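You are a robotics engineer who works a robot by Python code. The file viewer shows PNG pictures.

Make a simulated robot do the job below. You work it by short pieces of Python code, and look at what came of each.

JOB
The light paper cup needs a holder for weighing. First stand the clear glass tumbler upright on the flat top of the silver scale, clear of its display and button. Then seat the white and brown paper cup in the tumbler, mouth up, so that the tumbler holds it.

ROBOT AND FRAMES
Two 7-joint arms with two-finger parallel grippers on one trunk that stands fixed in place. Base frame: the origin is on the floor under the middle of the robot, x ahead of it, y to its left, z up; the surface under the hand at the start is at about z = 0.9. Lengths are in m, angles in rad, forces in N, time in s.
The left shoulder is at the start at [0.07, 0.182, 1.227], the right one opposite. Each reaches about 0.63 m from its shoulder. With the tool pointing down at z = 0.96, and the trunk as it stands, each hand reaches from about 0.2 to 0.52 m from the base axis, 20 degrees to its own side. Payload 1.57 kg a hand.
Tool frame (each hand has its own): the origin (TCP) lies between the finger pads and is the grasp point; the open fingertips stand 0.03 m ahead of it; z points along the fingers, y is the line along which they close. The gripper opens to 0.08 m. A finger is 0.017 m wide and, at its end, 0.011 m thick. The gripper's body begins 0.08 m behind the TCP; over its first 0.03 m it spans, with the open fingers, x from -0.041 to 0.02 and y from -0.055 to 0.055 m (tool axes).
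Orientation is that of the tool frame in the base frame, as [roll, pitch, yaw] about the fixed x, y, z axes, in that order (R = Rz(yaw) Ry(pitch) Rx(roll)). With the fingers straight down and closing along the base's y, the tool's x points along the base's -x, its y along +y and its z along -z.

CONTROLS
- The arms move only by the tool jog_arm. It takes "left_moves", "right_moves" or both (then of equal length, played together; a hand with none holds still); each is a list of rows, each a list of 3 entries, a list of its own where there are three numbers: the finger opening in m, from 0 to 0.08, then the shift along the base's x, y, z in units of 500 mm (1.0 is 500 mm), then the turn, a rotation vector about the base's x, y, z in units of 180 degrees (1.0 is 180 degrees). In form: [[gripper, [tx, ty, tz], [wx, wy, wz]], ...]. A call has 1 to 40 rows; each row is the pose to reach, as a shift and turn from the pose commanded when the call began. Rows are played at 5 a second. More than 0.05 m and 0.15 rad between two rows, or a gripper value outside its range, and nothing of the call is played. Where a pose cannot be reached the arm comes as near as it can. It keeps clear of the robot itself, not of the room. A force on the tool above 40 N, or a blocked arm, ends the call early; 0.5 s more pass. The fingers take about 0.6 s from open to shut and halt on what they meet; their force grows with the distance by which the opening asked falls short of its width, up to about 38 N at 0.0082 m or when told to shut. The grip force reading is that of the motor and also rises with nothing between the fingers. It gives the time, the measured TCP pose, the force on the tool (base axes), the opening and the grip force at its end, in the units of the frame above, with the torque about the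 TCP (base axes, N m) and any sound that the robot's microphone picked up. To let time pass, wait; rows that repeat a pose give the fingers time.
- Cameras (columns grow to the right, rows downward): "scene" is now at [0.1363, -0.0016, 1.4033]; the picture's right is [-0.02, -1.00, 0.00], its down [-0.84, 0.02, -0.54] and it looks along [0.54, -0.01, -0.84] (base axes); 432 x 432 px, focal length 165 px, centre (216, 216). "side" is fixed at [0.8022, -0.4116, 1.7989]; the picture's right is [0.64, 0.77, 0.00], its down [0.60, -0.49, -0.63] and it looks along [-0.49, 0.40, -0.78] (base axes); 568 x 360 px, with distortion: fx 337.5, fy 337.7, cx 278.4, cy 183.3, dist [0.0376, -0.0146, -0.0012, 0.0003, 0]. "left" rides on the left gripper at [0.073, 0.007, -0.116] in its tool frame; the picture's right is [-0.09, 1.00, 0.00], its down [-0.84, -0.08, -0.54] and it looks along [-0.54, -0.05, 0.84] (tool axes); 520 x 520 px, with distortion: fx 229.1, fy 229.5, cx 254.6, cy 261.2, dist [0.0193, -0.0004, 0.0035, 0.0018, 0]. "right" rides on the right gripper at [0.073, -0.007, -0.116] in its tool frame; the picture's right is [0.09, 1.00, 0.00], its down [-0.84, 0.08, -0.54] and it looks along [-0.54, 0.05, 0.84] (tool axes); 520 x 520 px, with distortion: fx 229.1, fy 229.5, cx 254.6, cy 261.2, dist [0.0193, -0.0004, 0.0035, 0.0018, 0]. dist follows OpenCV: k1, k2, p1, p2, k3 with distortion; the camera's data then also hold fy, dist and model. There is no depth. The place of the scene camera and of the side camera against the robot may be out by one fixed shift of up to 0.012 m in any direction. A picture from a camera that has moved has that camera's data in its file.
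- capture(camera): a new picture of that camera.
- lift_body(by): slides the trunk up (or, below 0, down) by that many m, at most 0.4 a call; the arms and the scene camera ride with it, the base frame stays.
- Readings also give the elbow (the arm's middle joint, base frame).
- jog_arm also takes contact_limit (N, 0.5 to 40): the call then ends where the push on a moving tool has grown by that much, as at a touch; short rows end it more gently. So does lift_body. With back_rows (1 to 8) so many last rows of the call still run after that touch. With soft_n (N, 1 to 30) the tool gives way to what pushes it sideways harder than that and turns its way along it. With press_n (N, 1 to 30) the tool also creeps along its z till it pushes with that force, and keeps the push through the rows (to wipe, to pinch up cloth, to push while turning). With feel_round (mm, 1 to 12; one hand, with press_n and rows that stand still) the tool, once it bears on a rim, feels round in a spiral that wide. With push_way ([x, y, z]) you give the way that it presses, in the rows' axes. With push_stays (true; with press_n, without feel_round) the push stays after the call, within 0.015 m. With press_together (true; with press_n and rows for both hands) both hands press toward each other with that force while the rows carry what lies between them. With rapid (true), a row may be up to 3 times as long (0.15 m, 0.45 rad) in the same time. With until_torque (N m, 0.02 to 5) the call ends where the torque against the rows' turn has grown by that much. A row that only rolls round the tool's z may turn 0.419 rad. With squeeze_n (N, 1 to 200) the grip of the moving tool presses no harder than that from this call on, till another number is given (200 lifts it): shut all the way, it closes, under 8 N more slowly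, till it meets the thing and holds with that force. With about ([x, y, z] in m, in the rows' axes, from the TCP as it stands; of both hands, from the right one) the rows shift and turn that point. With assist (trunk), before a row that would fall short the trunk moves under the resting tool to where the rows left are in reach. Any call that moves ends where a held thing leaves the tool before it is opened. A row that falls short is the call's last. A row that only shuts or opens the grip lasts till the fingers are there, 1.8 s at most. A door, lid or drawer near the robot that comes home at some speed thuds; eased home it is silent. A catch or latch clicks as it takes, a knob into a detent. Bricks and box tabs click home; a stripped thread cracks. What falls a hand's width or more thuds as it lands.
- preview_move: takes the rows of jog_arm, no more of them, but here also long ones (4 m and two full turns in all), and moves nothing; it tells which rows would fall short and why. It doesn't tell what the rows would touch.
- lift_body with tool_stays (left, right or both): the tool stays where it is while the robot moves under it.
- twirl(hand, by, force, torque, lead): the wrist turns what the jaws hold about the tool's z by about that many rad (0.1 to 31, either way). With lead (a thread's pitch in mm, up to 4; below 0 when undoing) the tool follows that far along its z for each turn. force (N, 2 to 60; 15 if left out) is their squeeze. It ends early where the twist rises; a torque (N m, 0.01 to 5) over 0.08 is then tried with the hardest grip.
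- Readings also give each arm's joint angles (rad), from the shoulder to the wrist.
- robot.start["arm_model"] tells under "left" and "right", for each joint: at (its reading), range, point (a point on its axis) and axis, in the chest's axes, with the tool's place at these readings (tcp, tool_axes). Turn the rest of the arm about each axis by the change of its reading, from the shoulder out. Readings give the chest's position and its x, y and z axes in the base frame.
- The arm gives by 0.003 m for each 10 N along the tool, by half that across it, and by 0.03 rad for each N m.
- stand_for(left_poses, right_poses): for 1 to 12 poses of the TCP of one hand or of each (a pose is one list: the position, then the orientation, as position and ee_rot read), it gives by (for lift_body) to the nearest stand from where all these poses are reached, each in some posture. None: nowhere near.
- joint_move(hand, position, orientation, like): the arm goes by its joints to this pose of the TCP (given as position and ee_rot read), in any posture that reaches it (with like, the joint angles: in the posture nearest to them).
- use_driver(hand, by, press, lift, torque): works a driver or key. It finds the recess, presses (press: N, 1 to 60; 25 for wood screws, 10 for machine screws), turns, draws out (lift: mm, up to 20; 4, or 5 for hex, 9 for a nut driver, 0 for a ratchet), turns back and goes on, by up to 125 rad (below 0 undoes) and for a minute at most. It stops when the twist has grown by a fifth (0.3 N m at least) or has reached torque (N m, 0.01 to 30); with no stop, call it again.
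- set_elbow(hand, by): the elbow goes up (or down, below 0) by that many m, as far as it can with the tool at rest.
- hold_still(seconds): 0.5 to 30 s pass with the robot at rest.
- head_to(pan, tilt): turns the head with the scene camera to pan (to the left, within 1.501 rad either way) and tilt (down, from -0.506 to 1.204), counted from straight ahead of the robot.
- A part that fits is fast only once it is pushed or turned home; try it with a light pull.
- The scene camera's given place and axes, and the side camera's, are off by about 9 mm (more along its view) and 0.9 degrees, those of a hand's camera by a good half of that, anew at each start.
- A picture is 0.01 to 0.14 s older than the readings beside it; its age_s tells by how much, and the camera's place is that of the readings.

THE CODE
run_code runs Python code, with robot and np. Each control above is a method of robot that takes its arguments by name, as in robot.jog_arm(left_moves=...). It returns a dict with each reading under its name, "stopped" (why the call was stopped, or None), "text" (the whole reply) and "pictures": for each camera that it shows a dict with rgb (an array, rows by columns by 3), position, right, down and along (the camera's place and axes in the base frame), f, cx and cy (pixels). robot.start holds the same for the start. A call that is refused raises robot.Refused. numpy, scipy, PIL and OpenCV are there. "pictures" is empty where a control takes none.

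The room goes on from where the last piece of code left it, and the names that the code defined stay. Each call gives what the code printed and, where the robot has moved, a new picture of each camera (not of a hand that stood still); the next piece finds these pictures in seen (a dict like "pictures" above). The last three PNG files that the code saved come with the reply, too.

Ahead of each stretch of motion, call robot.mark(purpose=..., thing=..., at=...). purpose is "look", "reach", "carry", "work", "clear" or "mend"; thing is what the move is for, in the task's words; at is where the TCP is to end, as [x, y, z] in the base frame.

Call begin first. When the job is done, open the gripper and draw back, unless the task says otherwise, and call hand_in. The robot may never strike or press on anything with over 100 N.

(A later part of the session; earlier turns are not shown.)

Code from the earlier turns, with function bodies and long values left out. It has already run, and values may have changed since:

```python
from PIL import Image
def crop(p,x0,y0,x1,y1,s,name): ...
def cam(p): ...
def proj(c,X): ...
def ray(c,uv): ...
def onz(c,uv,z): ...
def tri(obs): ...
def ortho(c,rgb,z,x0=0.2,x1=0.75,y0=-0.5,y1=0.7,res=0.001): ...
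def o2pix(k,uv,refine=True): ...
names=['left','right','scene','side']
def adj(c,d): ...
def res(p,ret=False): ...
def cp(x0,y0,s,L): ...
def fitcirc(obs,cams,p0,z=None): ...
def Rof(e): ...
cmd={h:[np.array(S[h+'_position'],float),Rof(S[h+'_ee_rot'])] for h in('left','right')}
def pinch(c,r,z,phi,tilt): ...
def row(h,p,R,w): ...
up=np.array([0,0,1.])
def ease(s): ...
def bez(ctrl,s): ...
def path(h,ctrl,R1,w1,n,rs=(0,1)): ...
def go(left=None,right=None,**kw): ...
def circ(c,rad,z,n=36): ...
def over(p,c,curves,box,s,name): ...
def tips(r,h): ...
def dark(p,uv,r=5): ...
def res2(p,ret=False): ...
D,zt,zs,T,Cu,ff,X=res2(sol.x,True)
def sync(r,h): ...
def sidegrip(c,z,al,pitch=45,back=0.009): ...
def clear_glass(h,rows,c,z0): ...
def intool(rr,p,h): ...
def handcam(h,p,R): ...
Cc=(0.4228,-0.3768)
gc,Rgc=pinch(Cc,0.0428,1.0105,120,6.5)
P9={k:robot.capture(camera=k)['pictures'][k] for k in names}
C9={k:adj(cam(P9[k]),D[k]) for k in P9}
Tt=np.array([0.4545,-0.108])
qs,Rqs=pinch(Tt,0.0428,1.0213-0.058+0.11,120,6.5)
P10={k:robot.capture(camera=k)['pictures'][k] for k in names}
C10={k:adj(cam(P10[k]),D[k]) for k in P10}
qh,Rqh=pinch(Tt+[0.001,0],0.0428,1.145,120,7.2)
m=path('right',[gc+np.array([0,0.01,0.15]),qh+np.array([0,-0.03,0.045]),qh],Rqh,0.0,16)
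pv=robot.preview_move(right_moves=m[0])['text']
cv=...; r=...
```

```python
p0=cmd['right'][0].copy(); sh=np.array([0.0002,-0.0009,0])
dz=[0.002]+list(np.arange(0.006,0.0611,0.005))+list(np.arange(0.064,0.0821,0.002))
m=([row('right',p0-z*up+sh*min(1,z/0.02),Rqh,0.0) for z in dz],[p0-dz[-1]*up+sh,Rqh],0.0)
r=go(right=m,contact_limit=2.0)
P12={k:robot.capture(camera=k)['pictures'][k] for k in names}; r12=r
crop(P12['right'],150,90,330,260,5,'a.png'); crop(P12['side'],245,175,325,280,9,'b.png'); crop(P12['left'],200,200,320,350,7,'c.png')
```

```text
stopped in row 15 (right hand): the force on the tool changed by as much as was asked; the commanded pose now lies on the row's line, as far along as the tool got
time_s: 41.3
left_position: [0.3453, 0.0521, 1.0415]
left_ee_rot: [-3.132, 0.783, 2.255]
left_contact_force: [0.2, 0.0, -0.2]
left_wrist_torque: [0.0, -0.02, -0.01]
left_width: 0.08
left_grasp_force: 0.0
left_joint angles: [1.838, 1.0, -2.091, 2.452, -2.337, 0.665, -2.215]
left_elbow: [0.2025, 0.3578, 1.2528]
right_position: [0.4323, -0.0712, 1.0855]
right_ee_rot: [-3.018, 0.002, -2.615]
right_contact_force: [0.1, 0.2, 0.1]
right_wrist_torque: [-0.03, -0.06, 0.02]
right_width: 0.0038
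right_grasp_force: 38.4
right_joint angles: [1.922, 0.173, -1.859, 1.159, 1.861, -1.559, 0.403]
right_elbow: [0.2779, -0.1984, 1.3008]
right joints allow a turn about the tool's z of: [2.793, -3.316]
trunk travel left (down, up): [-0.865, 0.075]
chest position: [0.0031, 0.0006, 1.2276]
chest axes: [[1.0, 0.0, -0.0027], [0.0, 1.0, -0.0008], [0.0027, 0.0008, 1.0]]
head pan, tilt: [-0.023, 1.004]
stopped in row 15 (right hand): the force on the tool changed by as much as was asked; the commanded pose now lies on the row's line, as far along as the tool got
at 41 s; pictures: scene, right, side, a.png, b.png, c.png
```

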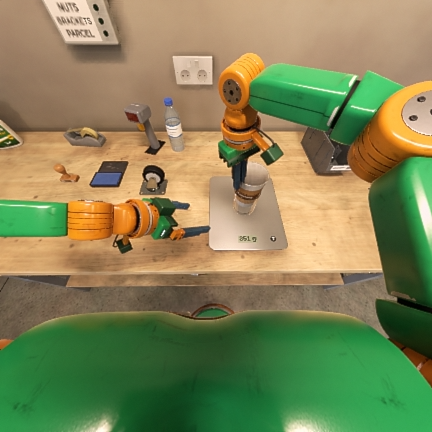

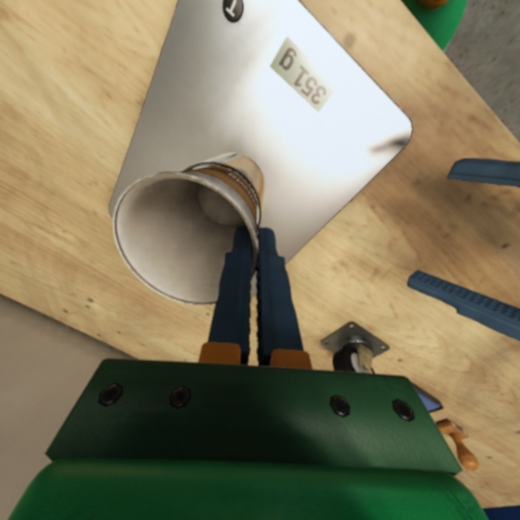

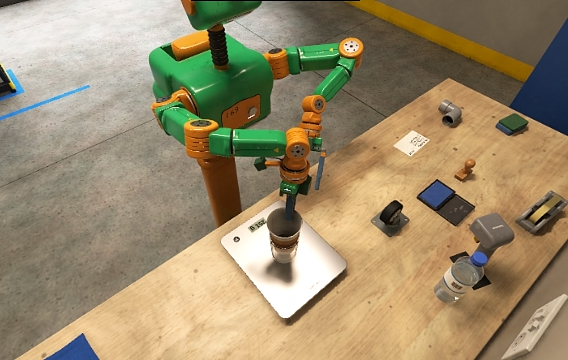

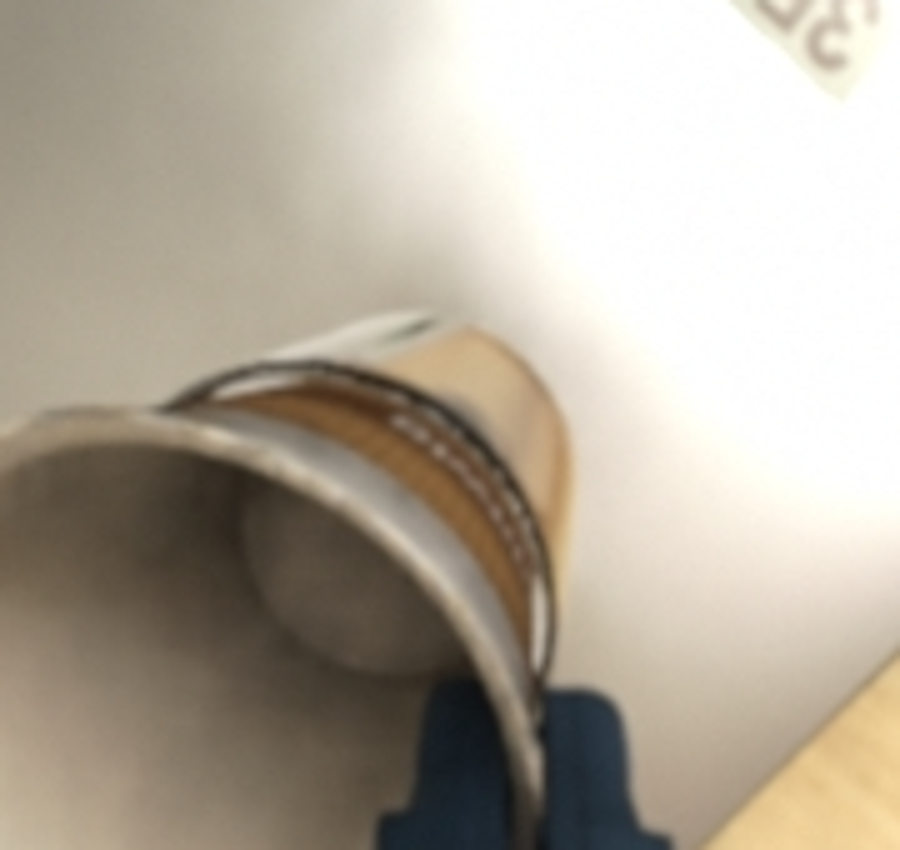

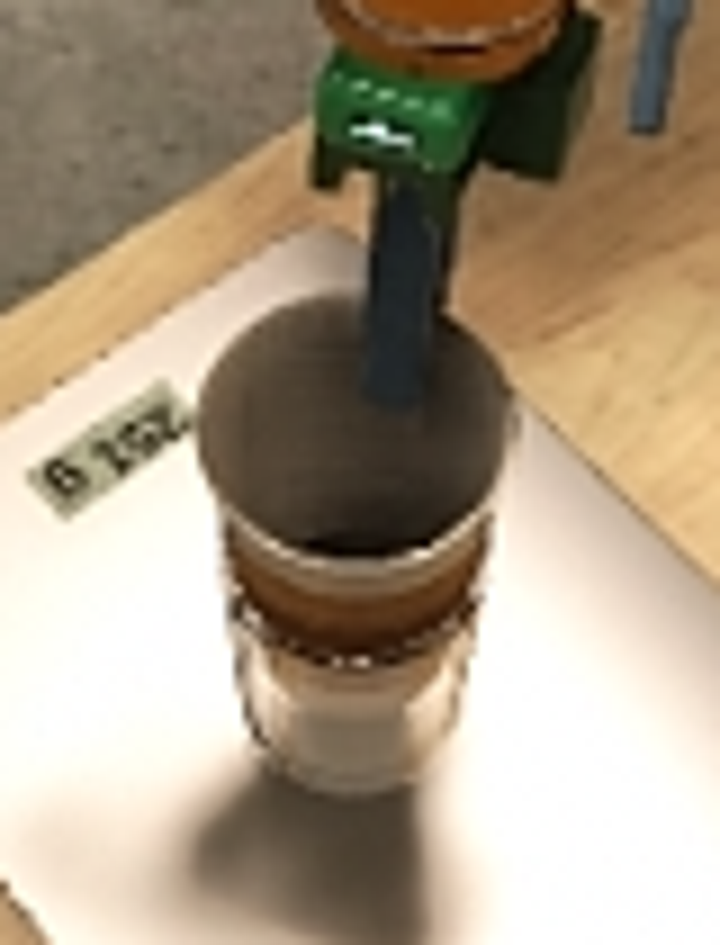

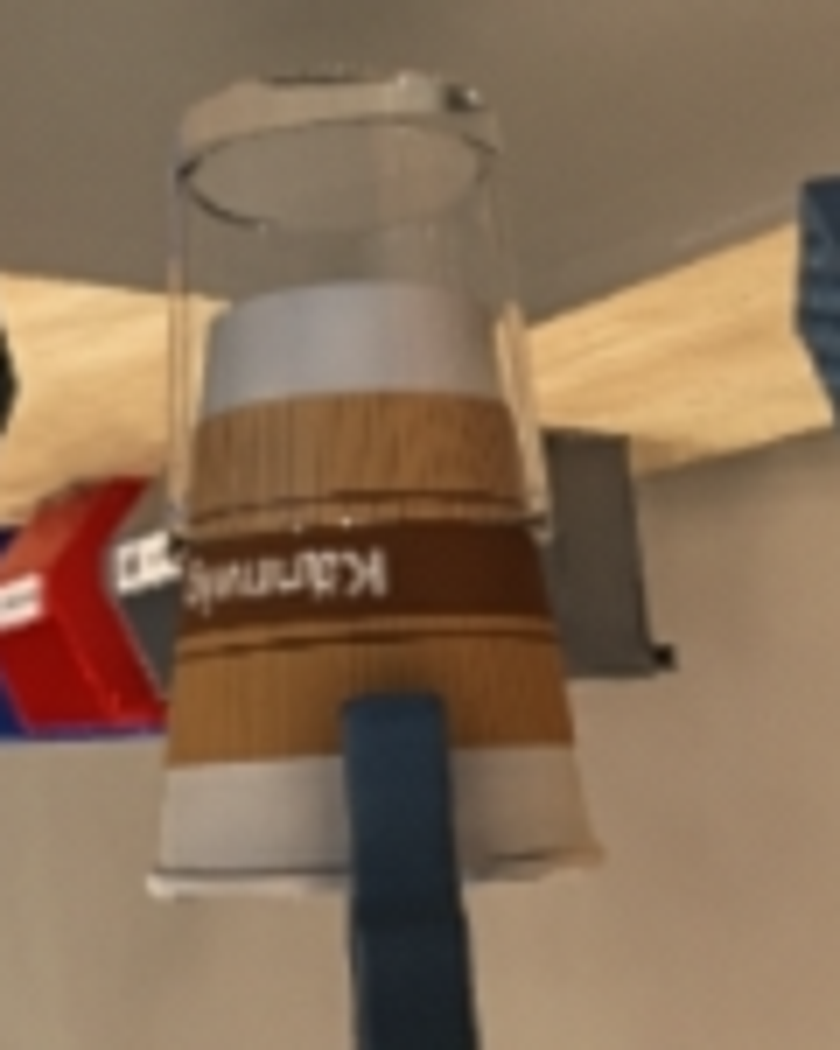

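```python
p0,R0=cmd['right']; dd=R0.as_matrix()[:,2]
pe=np.array([0.375,-0.20,1.19])
rows=[row('right',p0,R0,0.028)]+[row('right',p0-s*dd,R0,0.028) for s in(0.003,0.011,0.024,0.042)]
n=8
for i in range(1,n+1):
    s=i/n; e=s+s*s-s**3
    rows.append(row('right',bez([p0-0.042*dd,p0-0.11*dd,pe],e),R0,0.028+0.052*float(np.clip((i-1)/5,0,1))))
pv=robot.preview_move(right_moves=rows)['text']; print(pv)
if 'every row' in pv:
    robot.mark(purpose='clear',thing='white and brown paper cup',at=[float(a) for a in pe])
    r=go(right=(rows,[pe,R0],0.08))
    P13={k:robot.capture(camera=k)['pictures'][k] for k in names}
    crop(P13['scene'],195,145,300,260,8,'a.png'); crop(P13['side'],245,175,325,280,9,'b.png')
    Image.fromarray(P13['left']['rgb']).crop((140,180,320,350)).resize((1080,1020),Image.BICUBIC).rotate(180).save('c.png')
```

```text
every row is in reach
None
time_s: 44.8
left_position: [0.3445, 0.0525, 1.0411]
left_ee_rot: [-3.132, 0.783, 2.255]
left_contact_force: [-0.4, 0.3, -0.1]
left_wrist_torque: [0.01, 0.02, 0.01]
left_width: 0.08
left_grasp_force: 0.0
left_joint angles: [1.838, 0.998, -2.091, 2.45, -2.337, 0.665, -2.217]
left_elbow: [0.2025, 0.3578, 1.2528]
right_position: [0.3738, -0.1999, 1.1901]
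right_ee_rot: [-3.025, -0.002, -2.615]
right_contact_force: [-0.5, 0.0, -0.8]
right_wrist_torque: [0.0, 0.0, 0.02]
right_width: 0.0798
right_grasp_force: 0.1
right_joint angles: [2.269, 0.702, -1.817, 1.517, 1.969, -1.847, 0.257]
right_elbow: [0.2122, -0.3047, 1.3406]
right joints allow a turn about the tool's z of: [2.967, -3.316]
trunk travel left (down, up): [-0.865, 0.075]
chest position: [0.0036, 0.0007, 1.2284]
chest axes: [[1.0, 0.0, -0.0025], [0.0, 1.0, -0.0001], [0.0025, 0.0001, 1.0]]
head pan, tilt: [-0.023, 1.004]
at 45 s; pictures: scene, right, side, a.png, b.png, c.png
```

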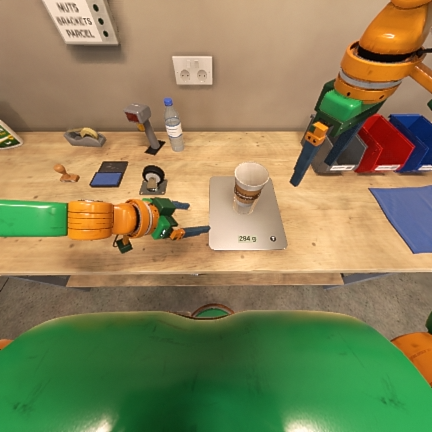

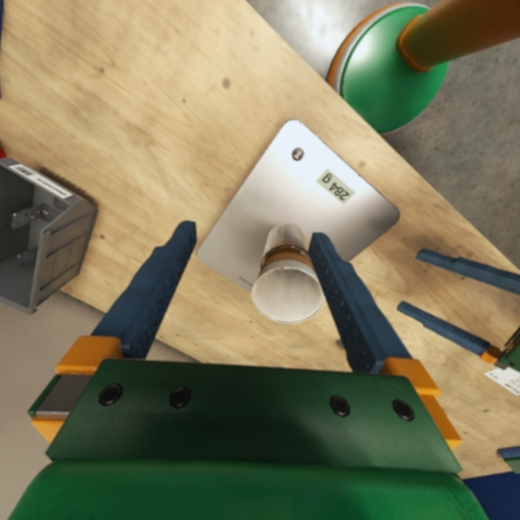

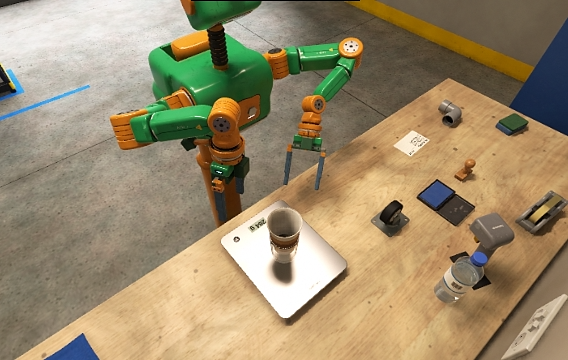

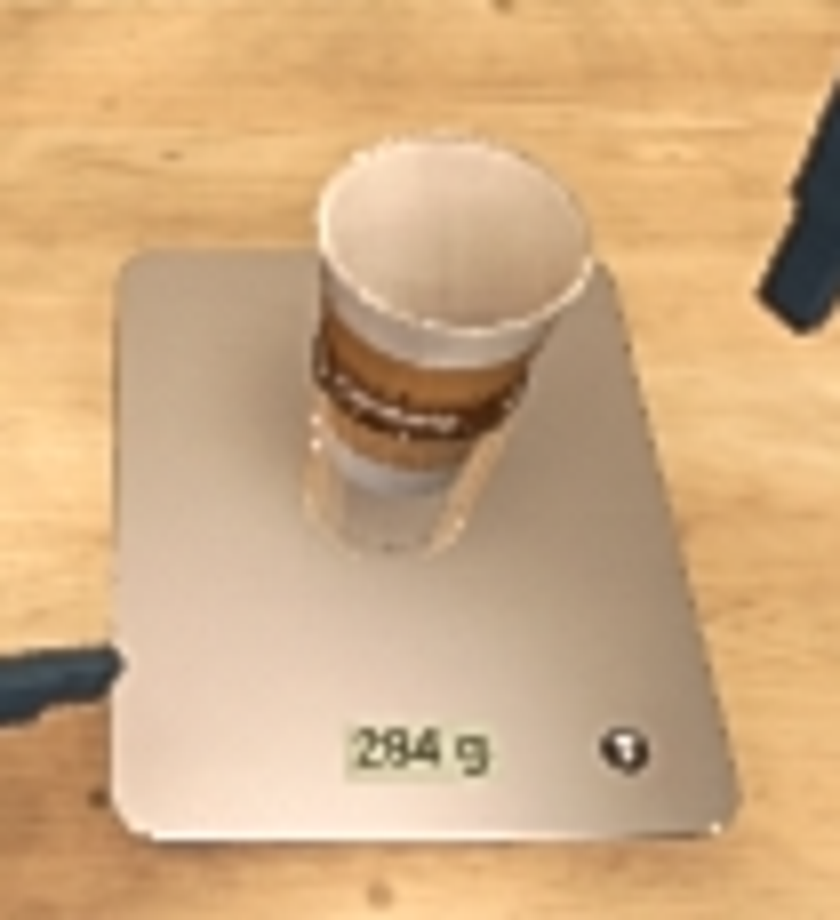

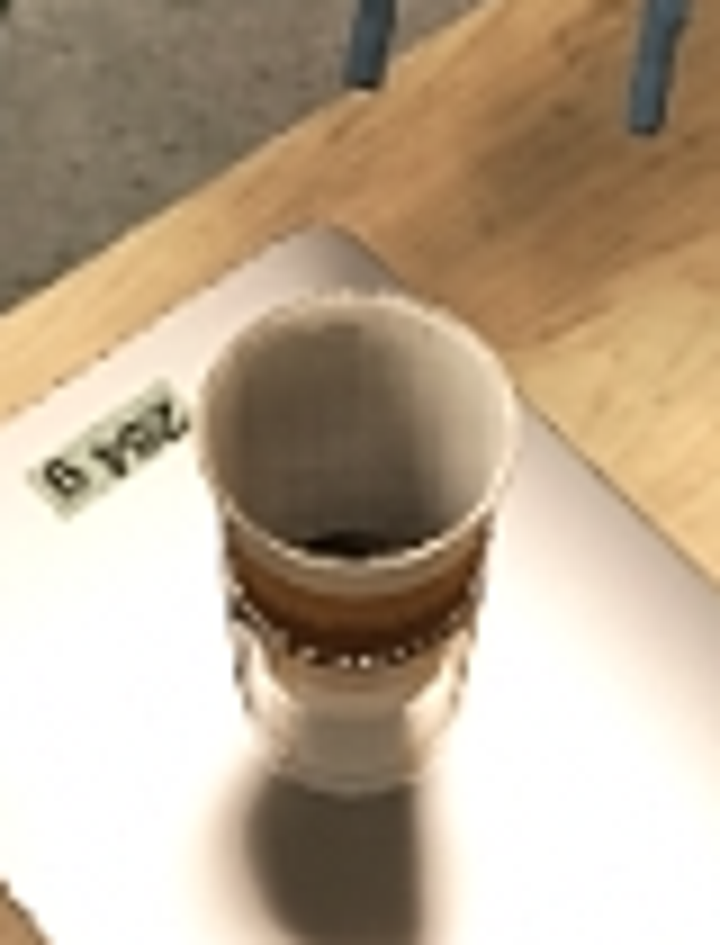

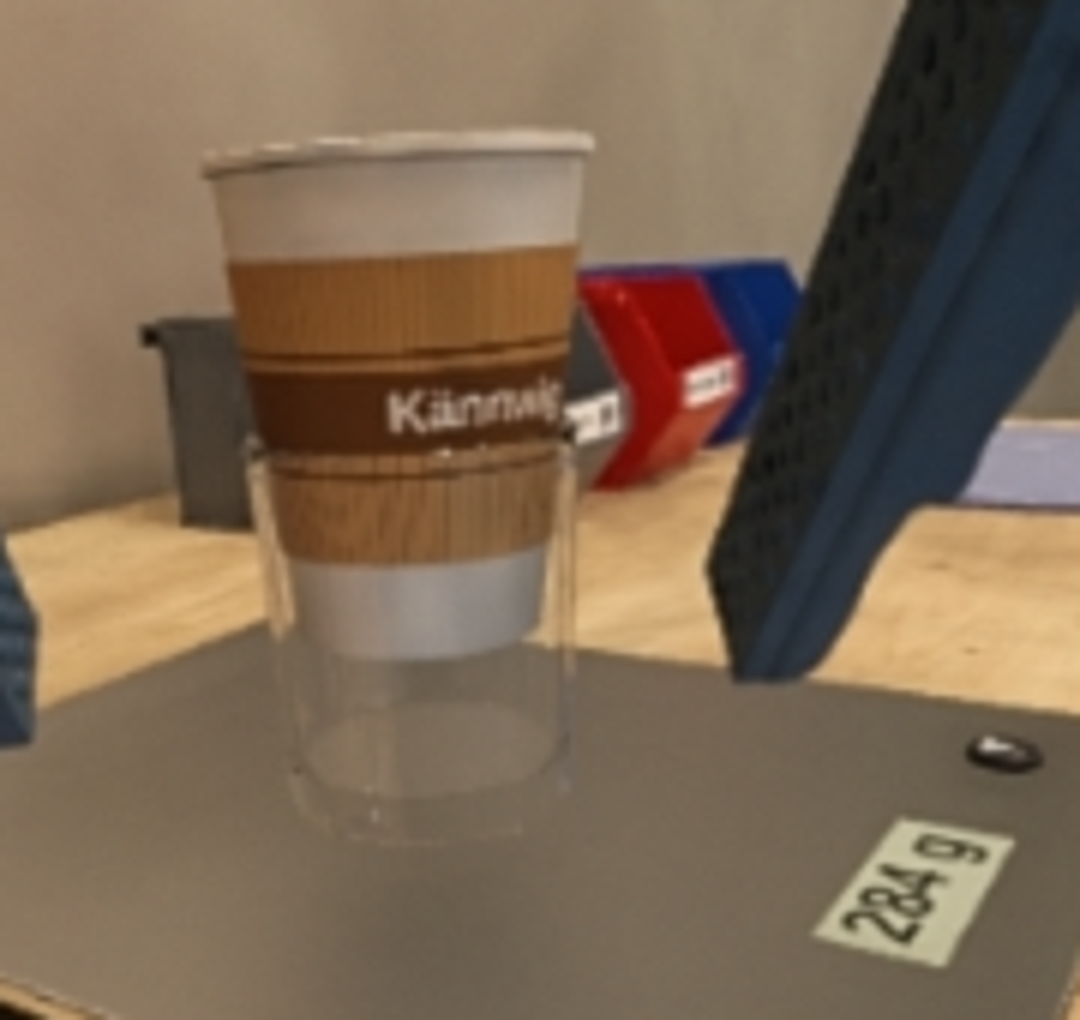

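Request:
hand_in()

```text
Handed in.
```

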